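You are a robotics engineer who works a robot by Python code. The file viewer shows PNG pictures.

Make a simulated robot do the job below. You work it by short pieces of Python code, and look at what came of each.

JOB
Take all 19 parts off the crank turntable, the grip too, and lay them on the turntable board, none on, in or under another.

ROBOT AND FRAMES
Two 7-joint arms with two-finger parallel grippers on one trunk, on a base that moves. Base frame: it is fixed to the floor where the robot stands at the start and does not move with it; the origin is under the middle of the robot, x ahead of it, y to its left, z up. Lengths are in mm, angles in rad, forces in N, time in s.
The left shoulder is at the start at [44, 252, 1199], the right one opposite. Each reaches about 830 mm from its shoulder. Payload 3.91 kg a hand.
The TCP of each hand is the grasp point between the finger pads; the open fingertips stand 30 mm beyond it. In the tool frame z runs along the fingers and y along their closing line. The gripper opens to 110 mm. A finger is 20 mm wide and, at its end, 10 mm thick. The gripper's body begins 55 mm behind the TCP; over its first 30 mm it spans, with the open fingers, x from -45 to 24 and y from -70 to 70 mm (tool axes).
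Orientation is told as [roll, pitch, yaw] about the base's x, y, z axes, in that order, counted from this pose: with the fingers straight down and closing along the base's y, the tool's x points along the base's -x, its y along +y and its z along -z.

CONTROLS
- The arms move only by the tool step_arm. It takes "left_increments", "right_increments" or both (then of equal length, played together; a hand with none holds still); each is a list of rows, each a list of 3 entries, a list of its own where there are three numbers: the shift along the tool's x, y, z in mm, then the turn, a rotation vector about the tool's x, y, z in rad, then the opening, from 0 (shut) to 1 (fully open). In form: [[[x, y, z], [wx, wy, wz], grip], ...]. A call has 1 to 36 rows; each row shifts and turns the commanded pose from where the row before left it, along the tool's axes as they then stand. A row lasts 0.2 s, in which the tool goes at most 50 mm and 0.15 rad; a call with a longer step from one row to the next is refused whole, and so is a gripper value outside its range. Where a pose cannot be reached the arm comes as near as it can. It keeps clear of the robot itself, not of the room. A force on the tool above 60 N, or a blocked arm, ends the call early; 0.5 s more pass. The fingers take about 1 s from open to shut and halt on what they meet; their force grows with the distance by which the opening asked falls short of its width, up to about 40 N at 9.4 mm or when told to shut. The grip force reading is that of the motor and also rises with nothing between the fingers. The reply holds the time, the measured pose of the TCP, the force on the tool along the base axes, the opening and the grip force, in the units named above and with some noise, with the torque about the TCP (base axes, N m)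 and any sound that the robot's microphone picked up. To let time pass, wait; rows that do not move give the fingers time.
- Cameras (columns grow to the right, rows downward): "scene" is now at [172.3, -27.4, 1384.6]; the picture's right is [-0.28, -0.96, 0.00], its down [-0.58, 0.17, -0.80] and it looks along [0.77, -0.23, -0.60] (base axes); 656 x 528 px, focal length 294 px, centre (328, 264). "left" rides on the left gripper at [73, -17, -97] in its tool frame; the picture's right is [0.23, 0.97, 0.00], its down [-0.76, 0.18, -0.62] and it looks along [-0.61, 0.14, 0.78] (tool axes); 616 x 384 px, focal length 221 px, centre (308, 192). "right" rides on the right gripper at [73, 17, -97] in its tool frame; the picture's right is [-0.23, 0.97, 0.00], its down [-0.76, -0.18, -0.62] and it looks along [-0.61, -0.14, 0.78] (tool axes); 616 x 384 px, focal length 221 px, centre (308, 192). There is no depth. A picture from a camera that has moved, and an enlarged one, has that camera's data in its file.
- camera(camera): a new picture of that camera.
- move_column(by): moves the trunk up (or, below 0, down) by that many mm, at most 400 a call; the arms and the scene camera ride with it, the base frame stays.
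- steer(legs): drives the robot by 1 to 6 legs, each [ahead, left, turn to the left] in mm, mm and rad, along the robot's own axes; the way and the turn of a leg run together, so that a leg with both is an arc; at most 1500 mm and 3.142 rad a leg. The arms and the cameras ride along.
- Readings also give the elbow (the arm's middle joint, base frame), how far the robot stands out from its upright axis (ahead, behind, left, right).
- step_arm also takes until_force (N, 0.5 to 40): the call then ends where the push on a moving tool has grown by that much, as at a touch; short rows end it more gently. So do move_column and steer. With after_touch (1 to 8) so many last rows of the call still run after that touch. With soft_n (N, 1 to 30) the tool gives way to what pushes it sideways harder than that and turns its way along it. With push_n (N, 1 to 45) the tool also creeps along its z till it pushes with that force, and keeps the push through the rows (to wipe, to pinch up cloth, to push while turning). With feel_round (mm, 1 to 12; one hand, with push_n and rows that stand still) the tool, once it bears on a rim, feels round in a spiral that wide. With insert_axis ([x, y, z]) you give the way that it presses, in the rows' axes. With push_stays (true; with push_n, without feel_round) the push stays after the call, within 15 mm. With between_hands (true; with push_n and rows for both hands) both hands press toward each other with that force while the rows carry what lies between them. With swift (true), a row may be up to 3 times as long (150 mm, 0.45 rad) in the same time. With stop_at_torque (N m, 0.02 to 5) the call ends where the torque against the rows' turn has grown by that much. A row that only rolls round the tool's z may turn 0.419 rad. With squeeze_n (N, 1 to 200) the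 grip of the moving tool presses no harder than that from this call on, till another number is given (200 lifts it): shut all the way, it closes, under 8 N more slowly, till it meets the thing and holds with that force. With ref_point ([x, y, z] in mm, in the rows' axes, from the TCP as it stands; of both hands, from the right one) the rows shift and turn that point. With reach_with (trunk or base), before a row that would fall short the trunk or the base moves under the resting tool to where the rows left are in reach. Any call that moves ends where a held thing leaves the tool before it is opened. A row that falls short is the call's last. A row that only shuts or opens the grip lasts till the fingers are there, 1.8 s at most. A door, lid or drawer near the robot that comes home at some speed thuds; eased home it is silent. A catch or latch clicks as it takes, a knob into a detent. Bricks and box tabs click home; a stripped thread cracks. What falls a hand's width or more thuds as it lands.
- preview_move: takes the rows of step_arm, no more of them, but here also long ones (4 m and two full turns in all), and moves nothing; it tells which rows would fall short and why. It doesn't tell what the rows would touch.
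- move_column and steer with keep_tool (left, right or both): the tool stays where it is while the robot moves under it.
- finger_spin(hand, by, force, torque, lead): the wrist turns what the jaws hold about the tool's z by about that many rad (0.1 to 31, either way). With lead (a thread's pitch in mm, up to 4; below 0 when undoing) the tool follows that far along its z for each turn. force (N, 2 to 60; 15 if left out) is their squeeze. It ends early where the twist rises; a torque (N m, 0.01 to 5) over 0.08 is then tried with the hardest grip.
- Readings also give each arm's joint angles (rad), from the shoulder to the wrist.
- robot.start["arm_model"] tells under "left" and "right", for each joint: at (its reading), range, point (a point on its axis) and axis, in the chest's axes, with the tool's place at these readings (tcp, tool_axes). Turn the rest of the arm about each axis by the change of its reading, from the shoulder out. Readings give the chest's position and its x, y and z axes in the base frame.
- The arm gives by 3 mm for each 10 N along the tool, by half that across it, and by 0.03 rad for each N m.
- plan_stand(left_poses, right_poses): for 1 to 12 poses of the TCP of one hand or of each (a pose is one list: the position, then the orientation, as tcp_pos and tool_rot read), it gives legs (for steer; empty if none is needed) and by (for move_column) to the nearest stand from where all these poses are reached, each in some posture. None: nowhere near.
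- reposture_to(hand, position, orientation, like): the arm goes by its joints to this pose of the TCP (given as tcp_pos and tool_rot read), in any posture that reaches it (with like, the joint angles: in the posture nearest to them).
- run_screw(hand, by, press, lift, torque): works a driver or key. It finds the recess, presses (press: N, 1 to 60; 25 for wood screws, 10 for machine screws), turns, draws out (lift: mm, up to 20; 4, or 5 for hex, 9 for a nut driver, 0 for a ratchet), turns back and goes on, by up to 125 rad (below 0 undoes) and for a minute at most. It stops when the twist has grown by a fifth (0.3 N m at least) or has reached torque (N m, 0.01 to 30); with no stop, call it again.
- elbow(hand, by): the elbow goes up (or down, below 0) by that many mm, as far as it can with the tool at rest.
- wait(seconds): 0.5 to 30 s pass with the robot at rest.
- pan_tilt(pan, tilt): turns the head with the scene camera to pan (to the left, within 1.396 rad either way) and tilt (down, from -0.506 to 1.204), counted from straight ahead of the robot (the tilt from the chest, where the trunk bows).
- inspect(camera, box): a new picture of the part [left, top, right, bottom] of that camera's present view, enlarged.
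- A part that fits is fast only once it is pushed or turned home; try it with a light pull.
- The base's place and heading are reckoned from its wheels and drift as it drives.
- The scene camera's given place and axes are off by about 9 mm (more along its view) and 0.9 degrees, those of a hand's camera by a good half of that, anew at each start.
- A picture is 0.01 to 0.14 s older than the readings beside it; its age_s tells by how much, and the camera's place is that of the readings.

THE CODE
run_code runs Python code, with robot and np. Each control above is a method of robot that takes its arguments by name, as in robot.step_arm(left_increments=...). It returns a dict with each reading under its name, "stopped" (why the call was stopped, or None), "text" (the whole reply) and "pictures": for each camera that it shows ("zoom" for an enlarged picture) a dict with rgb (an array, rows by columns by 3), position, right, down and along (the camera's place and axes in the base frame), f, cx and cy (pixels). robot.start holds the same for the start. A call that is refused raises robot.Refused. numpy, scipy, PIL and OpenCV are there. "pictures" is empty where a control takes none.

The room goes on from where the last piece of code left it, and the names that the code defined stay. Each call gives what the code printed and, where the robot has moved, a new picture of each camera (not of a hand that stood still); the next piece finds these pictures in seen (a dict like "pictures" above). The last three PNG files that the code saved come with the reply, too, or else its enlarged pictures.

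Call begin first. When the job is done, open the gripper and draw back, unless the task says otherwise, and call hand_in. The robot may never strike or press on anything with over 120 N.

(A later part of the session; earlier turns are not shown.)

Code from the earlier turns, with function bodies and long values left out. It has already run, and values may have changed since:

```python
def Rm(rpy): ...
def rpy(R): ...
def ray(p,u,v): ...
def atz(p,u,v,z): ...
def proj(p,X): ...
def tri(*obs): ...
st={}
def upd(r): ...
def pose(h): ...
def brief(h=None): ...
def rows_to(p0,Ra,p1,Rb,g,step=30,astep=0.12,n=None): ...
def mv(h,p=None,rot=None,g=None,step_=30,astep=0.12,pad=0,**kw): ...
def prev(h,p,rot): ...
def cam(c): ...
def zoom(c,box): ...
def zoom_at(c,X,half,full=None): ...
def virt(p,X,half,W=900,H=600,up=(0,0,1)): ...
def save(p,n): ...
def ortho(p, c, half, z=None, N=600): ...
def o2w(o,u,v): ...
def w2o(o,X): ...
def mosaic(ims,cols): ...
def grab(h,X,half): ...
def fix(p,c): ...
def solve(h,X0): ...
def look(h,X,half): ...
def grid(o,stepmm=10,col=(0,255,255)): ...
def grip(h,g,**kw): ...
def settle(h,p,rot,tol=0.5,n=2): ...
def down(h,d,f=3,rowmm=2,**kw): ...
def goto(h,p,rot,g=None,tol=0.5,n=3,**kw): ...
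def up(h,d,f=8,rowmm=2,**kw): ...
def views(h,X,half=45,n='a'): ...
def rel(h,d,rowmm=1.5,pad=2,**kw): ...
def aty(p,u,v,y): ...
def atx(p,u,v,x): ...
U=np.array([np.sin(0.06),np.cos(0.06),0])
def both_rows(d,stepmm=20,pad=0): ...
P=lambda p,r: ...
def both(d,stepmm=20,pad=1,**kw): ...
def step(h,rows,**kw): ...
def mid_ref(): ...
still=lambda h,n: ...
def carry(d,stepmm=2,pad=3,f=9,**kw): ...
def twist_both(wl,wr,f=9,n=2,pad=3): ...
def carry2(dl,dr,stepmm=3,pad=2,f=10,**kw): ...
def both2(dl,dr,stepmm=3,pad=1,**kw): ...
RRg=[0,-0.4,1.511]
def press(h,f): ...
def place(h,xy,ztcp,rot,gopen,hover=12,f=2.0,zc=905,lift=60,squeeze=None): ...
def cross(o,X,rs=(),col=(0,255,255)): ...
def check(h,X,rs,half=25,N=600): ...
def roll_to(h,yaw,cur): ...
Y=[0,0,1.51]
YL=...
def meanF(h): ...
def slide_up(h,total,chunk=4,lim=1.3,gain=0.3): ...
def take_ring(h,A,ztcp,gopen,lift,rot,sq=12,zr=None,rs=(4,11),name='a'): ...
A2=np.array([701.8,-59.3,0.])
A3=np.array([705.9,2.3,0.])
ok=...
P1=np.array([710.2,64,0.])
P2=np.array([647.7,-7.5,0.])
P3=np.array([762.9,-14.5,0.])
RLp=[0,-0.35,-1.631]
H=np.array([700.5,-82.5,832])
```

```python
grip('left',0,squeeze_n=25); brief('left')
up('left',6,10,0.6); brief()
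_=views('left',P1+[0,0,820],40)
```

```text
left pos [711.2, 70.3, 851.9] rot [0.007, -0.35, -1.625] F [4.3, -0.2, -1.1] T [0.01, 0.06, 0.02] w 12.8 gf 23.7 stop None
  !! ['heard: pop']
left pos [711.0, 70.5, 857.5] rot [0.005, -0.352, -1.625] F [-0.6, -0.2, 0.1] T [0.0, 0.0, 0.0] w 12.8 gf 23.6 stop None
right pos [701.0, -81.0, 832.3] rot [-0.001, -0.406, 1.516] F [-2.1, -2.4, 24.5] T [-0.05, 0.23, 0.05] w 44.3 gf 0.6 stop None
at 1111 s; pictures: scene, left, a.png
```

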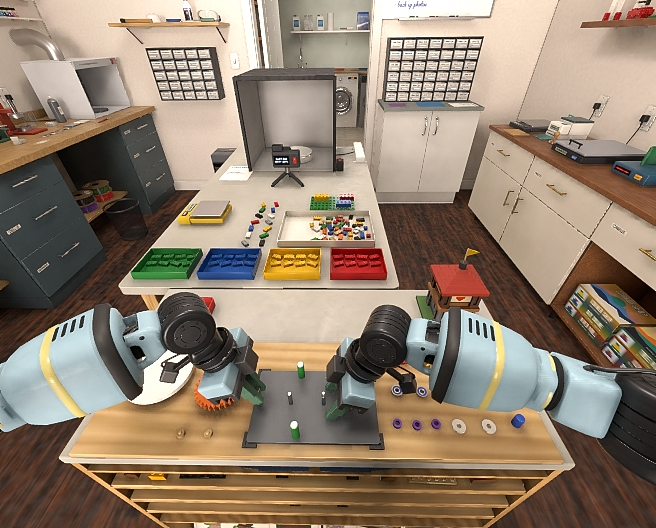

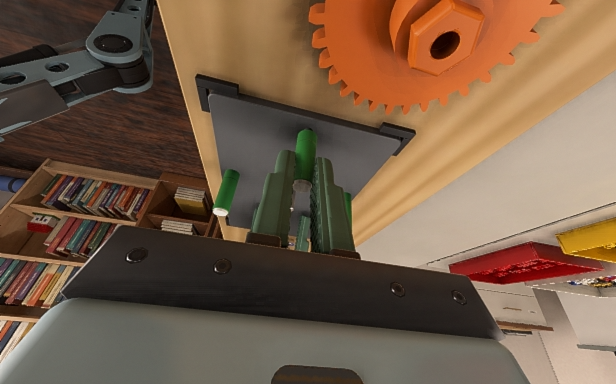

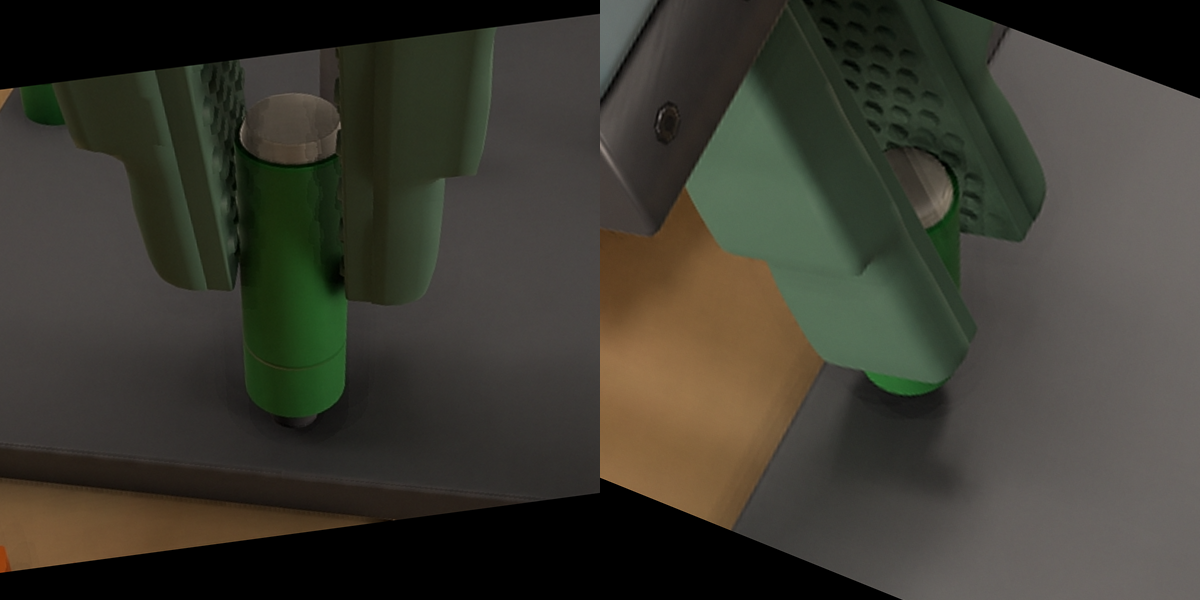

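```python
up('left',22,6,1.2); brief('left')
if not st['stopped']:
    place('left',(680,337),843.7,RLp,0.25,zc=920)
    brief('right')
    save(virt(look('left',[680,330,810],60),[680,330,810],50),'a')
save(zoom('scene',[90,330,390,470]),'b')
```

```text
left pos [711.6, 71.9, 879.2] rot [0.003, -0.352, -1.625] F [-0.6, -0.3, 0.3] T [0.0, -0.01, 0.0] w 12.8 gf 23.9 stop None
  !! ["stopped in row 17 (left hand): the force on the tool changed by as much as was asked; the commanded pose now lies on the row's line, as far along as the tool got"]
left pos [680.0, 336.3, 842.2] rot [-0.004, -0.352, -1.631] F [-0.2, 0.8, 1.1] T [0.01, 0.03, 0.0] w 12.8 gf 24.0 stop stopped in row 17 (left hand): the force on the tool changed by as much as was asked; the commanded pose now lies on the row's line, as far along as the tool got
left pos [679.7, 335.4, 903.1] rot [0.002, -0.351, -1.634] F [-0.6, 0.6, 0.4] T [0.01, -0.01, -0.02] w 27.3 gf 0.0 stop None
right pos [701.3, -80.8, 832.3] rot [-0.004, -0.409, 1.515] F [-0.7, -1.1, 23.5] T [0.0, 0.24, 0.09] w 44.3 gf 0.1 stop None
at 1128 s; pictures: scene, left, a.png, b.png
```

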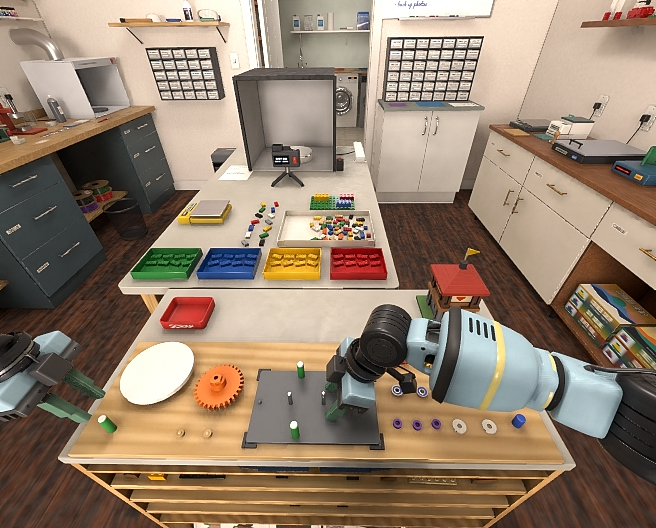

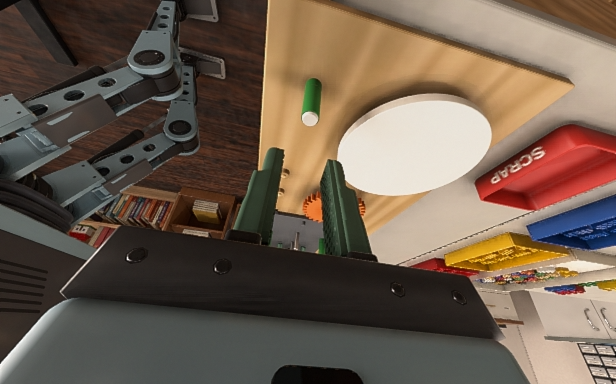

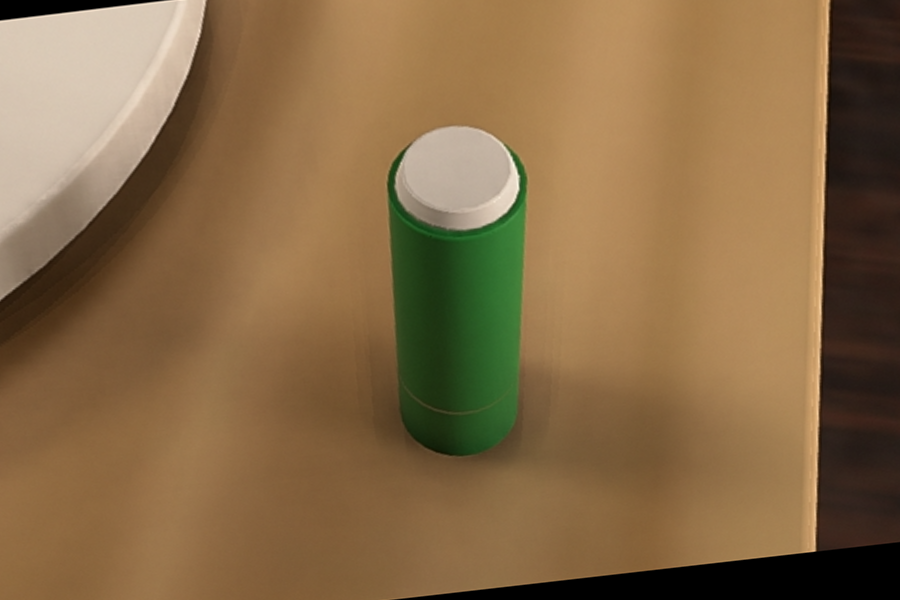

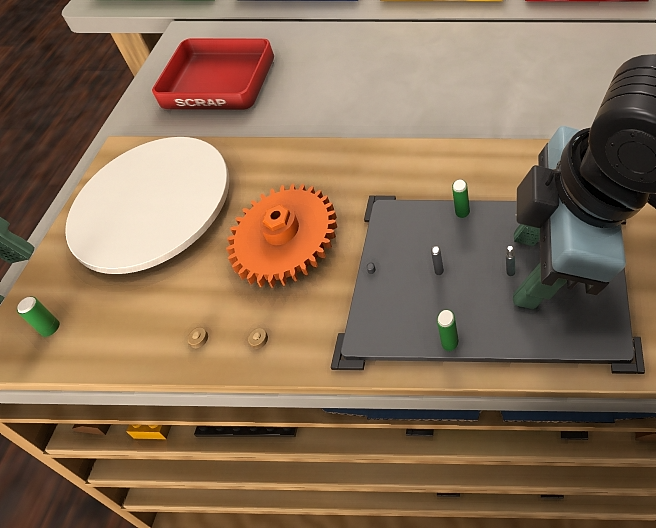

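```python
RLp=[0,-0.42,-1.631]
def post_approach(P):
    T=P+8.2*U+[0,0,850.5]
    mv('left',T+[0,45,70],RLp,g=0.27)
    print(prev('left',T,RLp))
    goto('left',T+[0,12,36],RLp,tol=0.8); brief('left')
    p1,o1,im=check('left',P+[0,0,843],[5.5],half=25,N=600); save(im,'b')
    mv('left',T+[0,0,2],RLp,step_=2,until_force=3)
    if not st['stopped']: goto('left',T,RLp,tol=0.7)
    brief(); views('left',P+[0,0,825],40)
mv('left',[680,300,925],RLp)
post_approach(P2)
```

```text
every row is in reach
left pos [649.5, 13.5, 886.0] rot [0.002, -0.425, -1.627] F [0.0, -0.9, 0.2] T [-0.04, -0.02, 0.01] w 29.6 gf 0.1 stop None
left pos [647.5, 1.2, 852.0] rot [0.001, -0.42, -1.633] F [0.3, 0.4, 0.4] T [-0.01, 0.02, -0.01] w 29.6 gf 0.1 stop None
right pos [701.5, -80.7, 832.3] rot [-0.004, -0.409, 1.516] F [-1.2, -1.9, 24.6] T [0.0, 0.18, 0.03] w 44.3 gf 1.0 stop None
at 1140 s; pictures: scene, left, b.png, a.png
```

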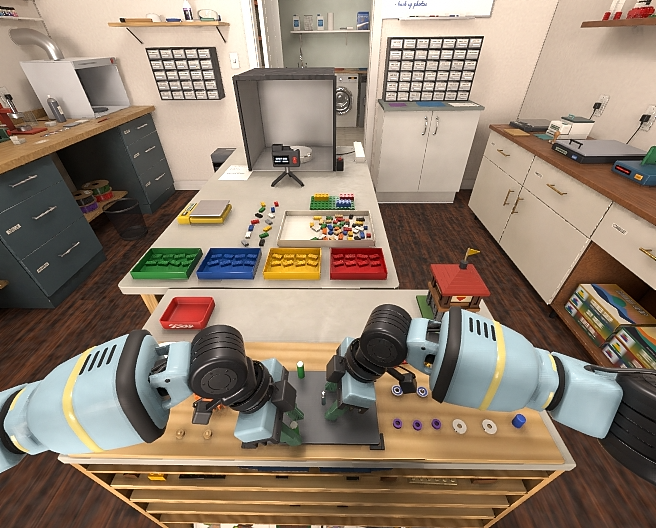

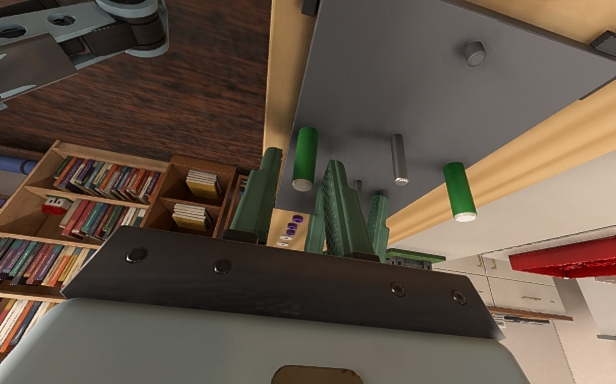

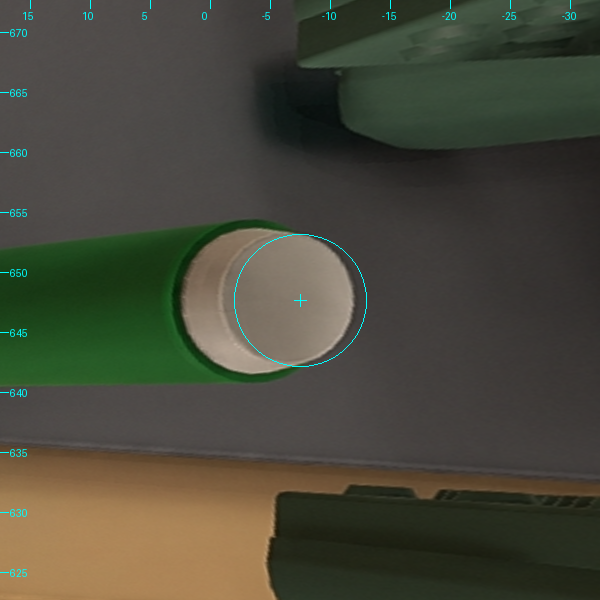

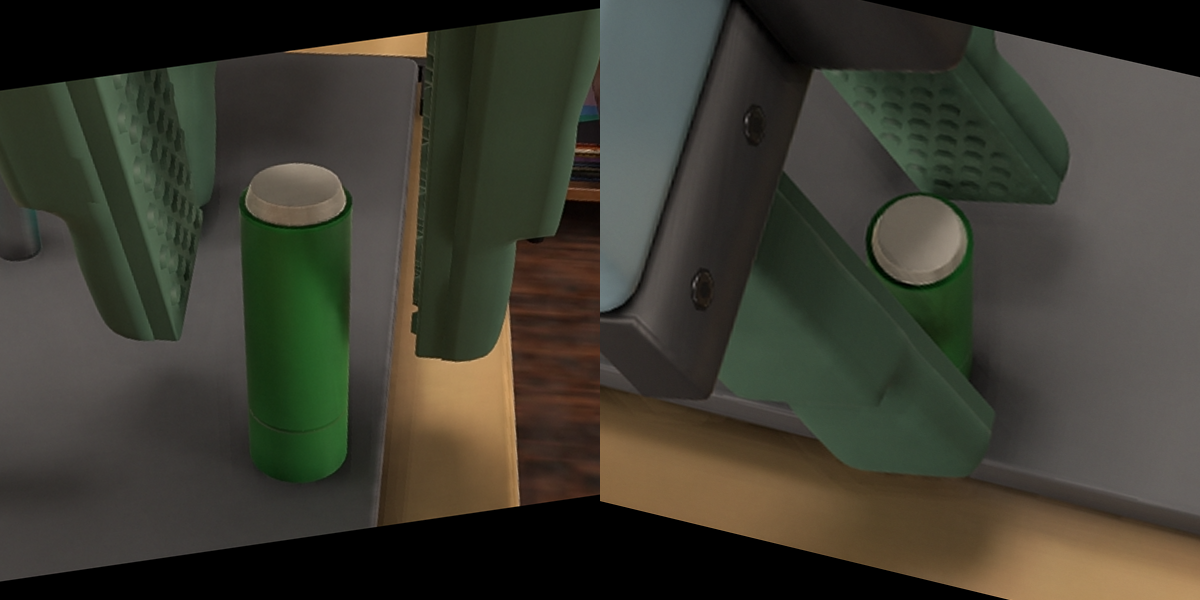

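```python
def post_pull():
    grip('left',0,squeeze_n=25); brief('left')
    r=up('left',6,10,0.6); brief()
    if st['stopped'] or st['left_contact_force'][2]<-2: return False
    up('left',22,6,1.2); brief('left')
    return not st['stopped']
if post_pull():
    rel('left',[0,25,42],8,pad=0)
    if place('left',(676,290),843,RLp,0.25,zc=920):
        save(zoom('scene',[90,330,390,470]),'c')
        mv('left',[676,270,925],RLp)
        post_approach(P3)
```

```text
left pos [647.8, 1.1, 851.6] rot [-0.002, -0.419, -1.634] F [0.2, 0.1, -0.5] T [0.04, 0.02, 0.02] w 12.8 gf 22.5 stop None
  !! ['heard: pop']
left pos [649.2, 0.4, 857.5] rot [-0.001, -0.422, -1.633] F [0.1, -1.4, 0.7] T [0.01, -0.01, 0.03] w 12.8 gf 22.0 stop None
right pos [702.6, -81.0, 831.7] rot [-0.001, -0.41, 1.519] F [-0.9, -1.7, 26.0] T [0.05, 0.2, 0.1] w 44.3 gf 0.6 stop None
left pos [647.9, -0.3, 879.9] rot [-0.005, -0.42, -1.634] F [0.1, -0.3, -0.4] T [-0.04, -0.03, 0.06] w 12.8 gf 22.4 stop None
  !! ["stopped in row 15 (left hand): the force on the tool changed by as much as was asked; the commanded pose now lies on the row's line, as far along as the tool got"]
left pos [674.4, 289.4, 843.3] rot [-0.001, -0.415, -1.633] F [-0.6, -0.3, 0.4] T [0.0, -0.01, -0.01] w 12.8 gf 21.9 stop stopped in row 15 (left hand): the force on the tool changed by as much as was asked; the commanded pose now lies on the row's line, as far along as the tool got
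left pos [676.6, 288.2, 903.7] rot [0.0, -0.415, -1.633] F [0.1, 0.4, 1.0] T [-0.01, -0.03, 0.0] w 27.5 gf 0.1 stop None
every row is in reach
left pos [763.0, 5.9, 887.3] rot [-0.006, -0.416, -1.63] F [-0.4, 0.9, 0.4] T [0.0, -0.01, -0.03] w 29.6 gf 0.0 stop None
left pos [763.6, -6.5, 850.6] rot [-0.001, -0.415, -1.63] F [0.6, -0.4, 0.4] T [-0.02, -0.02, 0.0] w 29.6 gf 0.0 stop None
right pos [702.7, -80.8, 831.7] rot [-0.003, -0.405, 1.515] F [-2.1, -1.2, 25.6] T [0.05, 0.32, 0.12] w 44.3 gf 0.6 stop None
at 1171 s; pictures: scene, left, c.png, b.png, a.png
```

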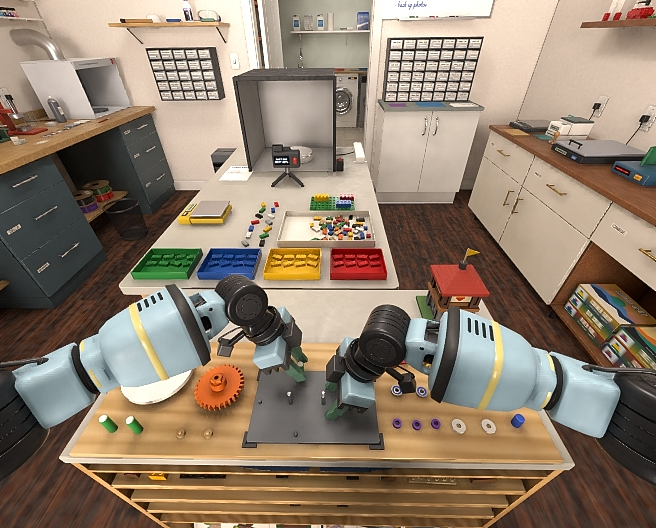

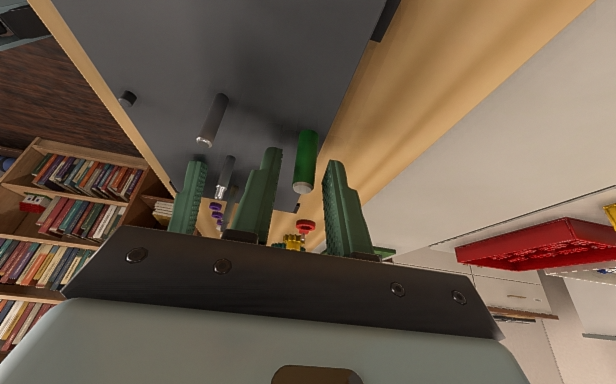

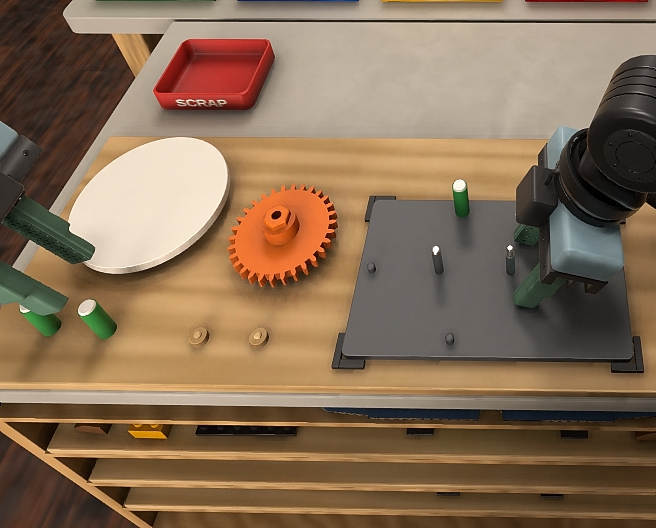

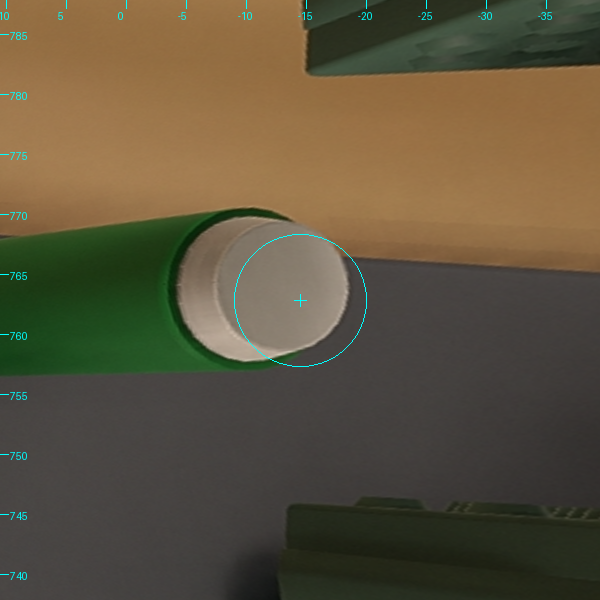

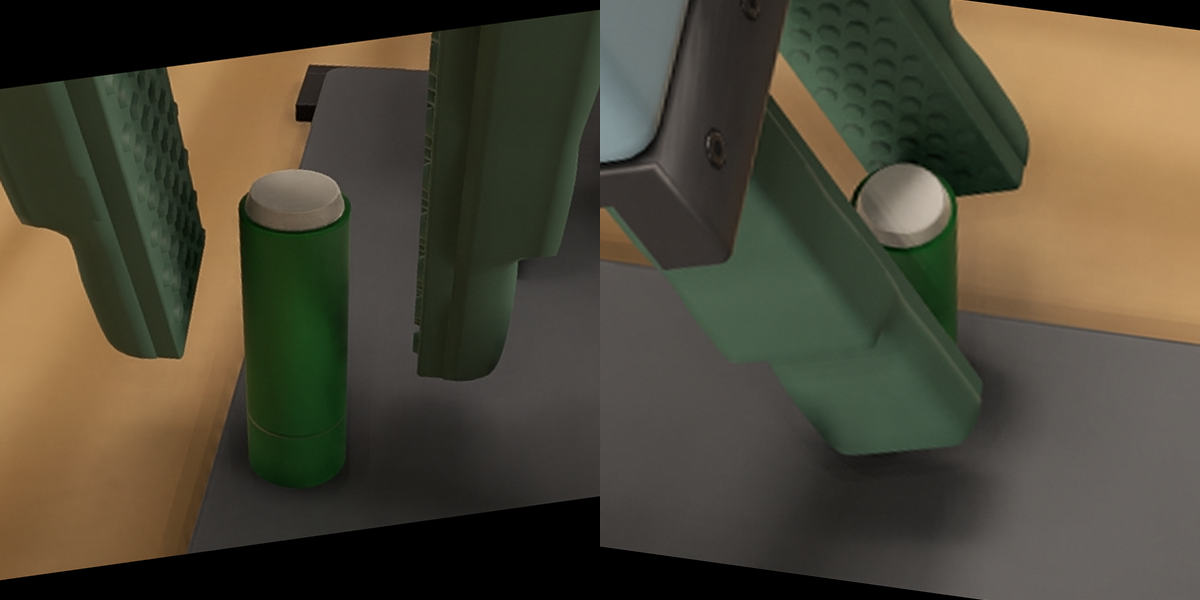

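```python
rel('left',[0.6,0,0],1)
if post_pull():
    rel('left',[0,25,42],8,pad=0)
    if place('left',(673,245),842.5,RLp,0.25,zc=920):
        rel('left',[0,0,50],10)
        rel('right',[0,0,12],1.5); rel('right',[0,0,80],8); brief()
save(zoom('scene',[90,330,390,470]),'c')
```

```text
left pos [764.3, -5.8, 850.5] rot [0.003, -0.416, -1.631] F [0.8, 1.1, 0.3] T [-0.01, 0.07, -0.01] w 12.7 gf 23.1 stop None
  !! ['heard: pop']
left pos [763.3, -6.1, 856.1] rot [0.009, -0.415, -1.634] F [1.3, 0.9, 0.1] T [0.04, -0.1, 0.03] w 12.7 gf 23.0 stop None
right pos [702.7, -80.7, 831.7] rot [-0.003, -0.405, 1.515] F [-1.6, -3.0, 26.0] T [0.0, 0.28, 0.11] w 44.3 gf 0.7 stop None
left pos [763.5, -6.9, 879.6] rot [0.006, -0.417, -1.631] F [-0.2, -0.3, -0.3] T [-0.01, -0.03, 0.0] w 12.7 gf 23.0 stop None
  !! ["stopped in row 14 (left hand): the force on the tool changed by as much as was asked; the commanded pose now lies on the row's line, as far along as the tool got"]
left pos [674.5, 244.4, 843.3] rot [-0.001, -0.415, -1.626] F [0.6, 0.2, 0.8] T [0.04, -0.01, 0.0] w 12.7 gf 23.1 stop stopped in row 14 (left hand): the force on the tool changed by as much as was asked; the commanded pose now lies on the row's line, as far along as the tool got
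left pos [675.3, 243.8, 903.3] rot [-0.002, -0.424, -1.636] F [-0.1, 1.3, -0.9] T [0.0, 0.0, 0.0] w 27.4 gf 0.1 stop None
left pos [675.9, 243.4, 953.5] rot [-0.004, -0.423, -1.635] F [-0.2, 0.4, -0.8] T [0.03, -0.01, 0.02] w 27.4 gf 0.1 stop None
right pos [700.0, -80.6, 909.6] rot [-0.004, -0.397, 1.515] F [0.4, 0.0, -0.1] T [-0.04, 0.02, 0.01] w 44.3 gf 0.1 stop None
at 1198 s; pictures: scene, right, left, c.png
```

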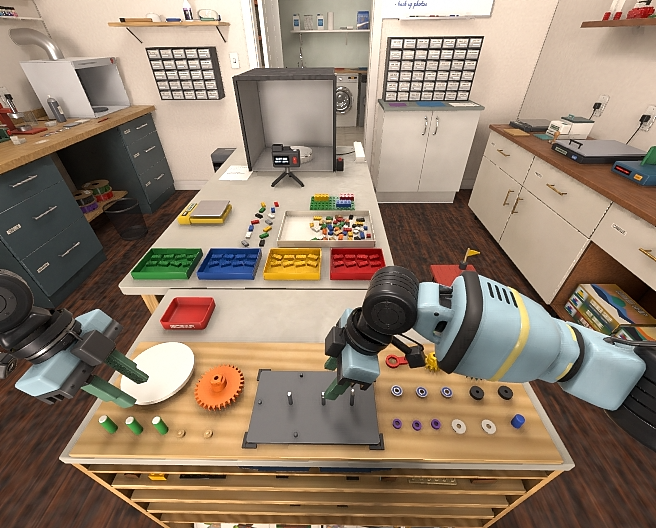

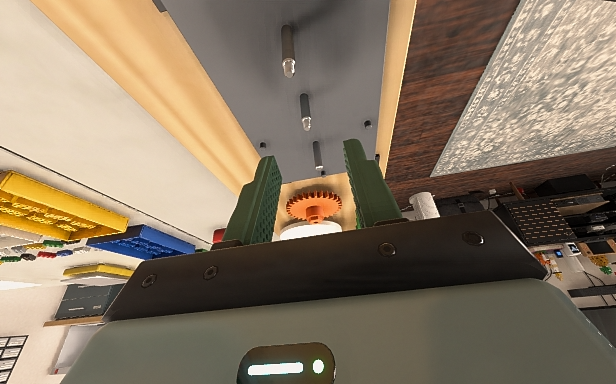

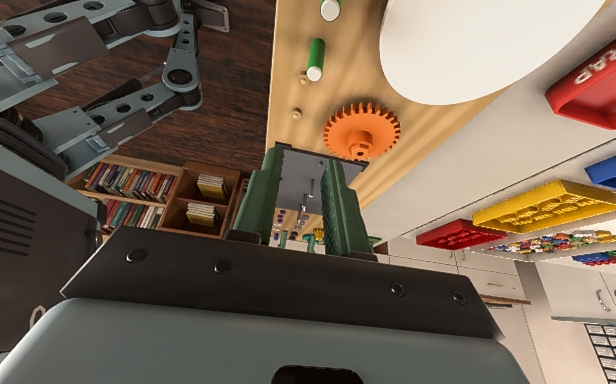

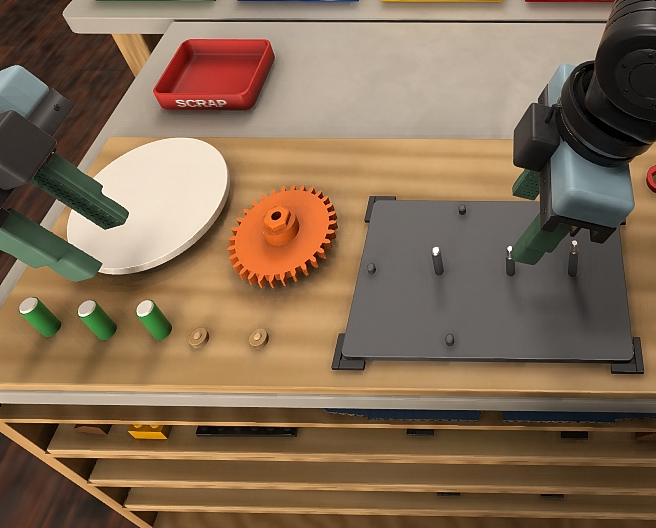

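```python
mv('right',[690,-300,1000],[0,0,0],g=1,squeeze_n=200)
mv('left',[760,250,1010],[0,0,0],g=1,pad=2,squeeze_n=200)
PL=fix(cam('left'),'left'); PR=fix(cam('right'),'right')
save(mosaic([grid(ortho(PL,[760,240,803],160,N=640),20),grid(ortho(PR,[720,-320,797],160,N=640),20)],2),'a')
mv('left',[620,280,1030],[0,0,0]); mv('right',[610,-380,1030],[0,0,0])
r=upd(robot.wait(seconds=3)); brief()
save(zoom('scene',[70,320,330,480]),'b'); save(zoom('scene',[340,320,570,480]),'c')
```

```text
left pos [619.5, 282.7, 1032.1] rot [-0.004, 0.006, 0.001] F [0.7, -0.8, -0.5] T [0.0, -0.02, 0.0] w 109.8 gf 0.0 stop None
right pos [611.0, -379.1, 1031.0] rot [0.003, 0.0, -0.004] F [-0.3, 0.0, 0.2] T [0.0, -0.01, 0.0] w 109.8 gf 0.0 stop None
at 1211 s; pictures: scene, right, left, a.png, b.png, c.png
```

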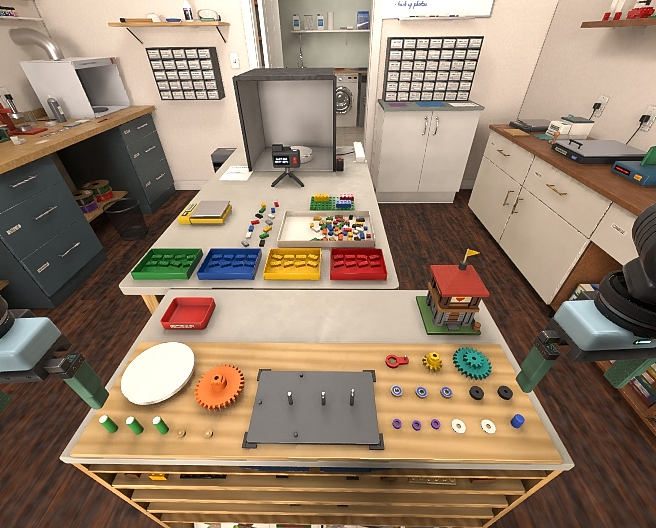

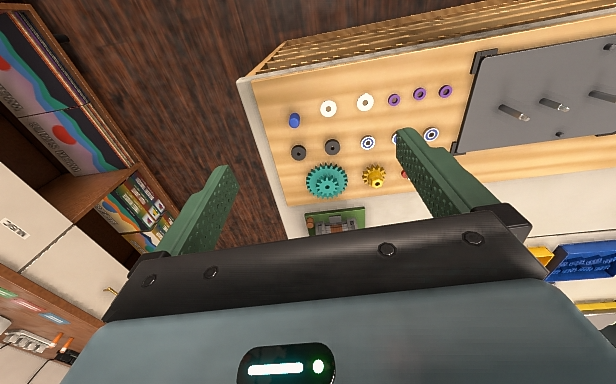

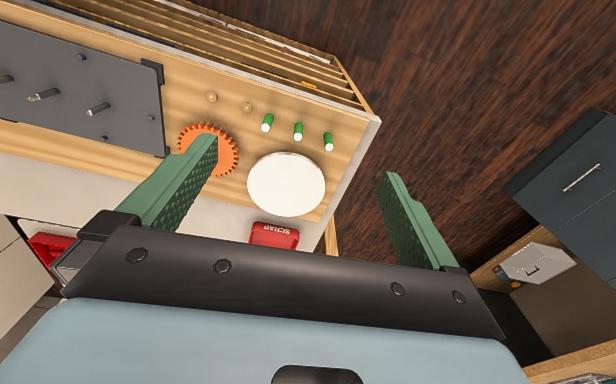

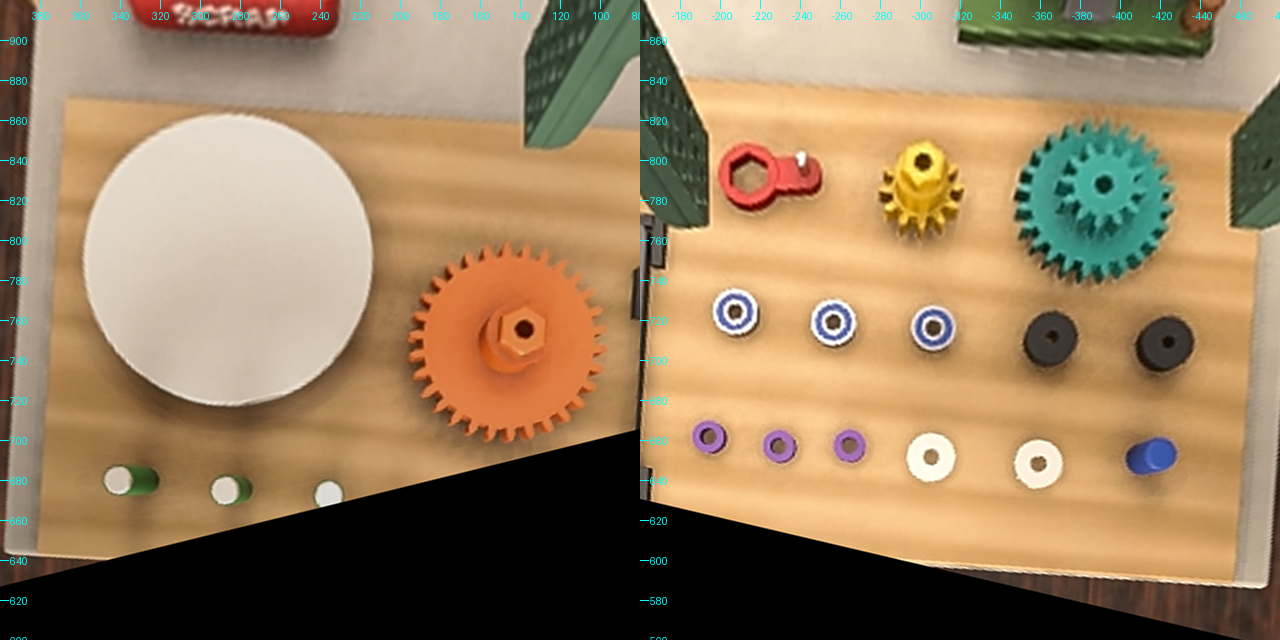

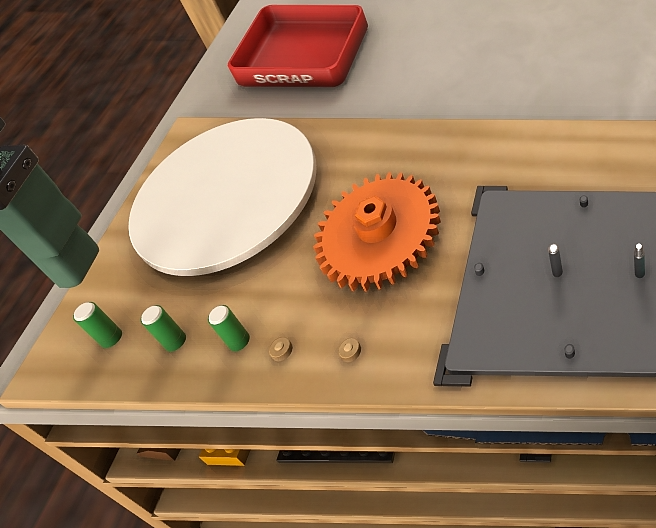

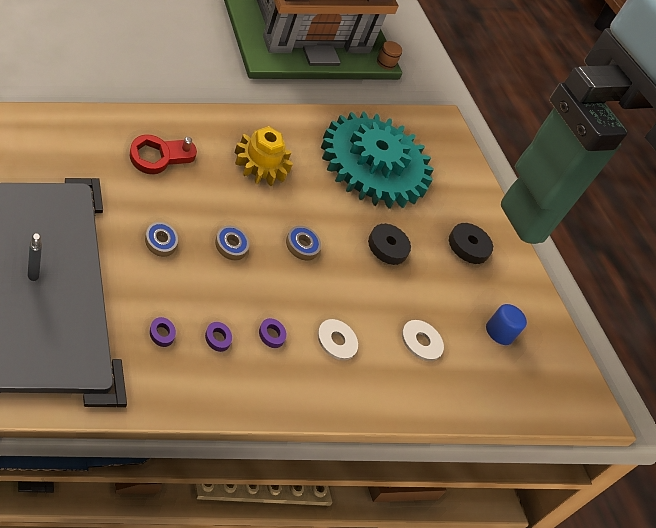

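Request:
hand_in()

```text
Handed in.
```

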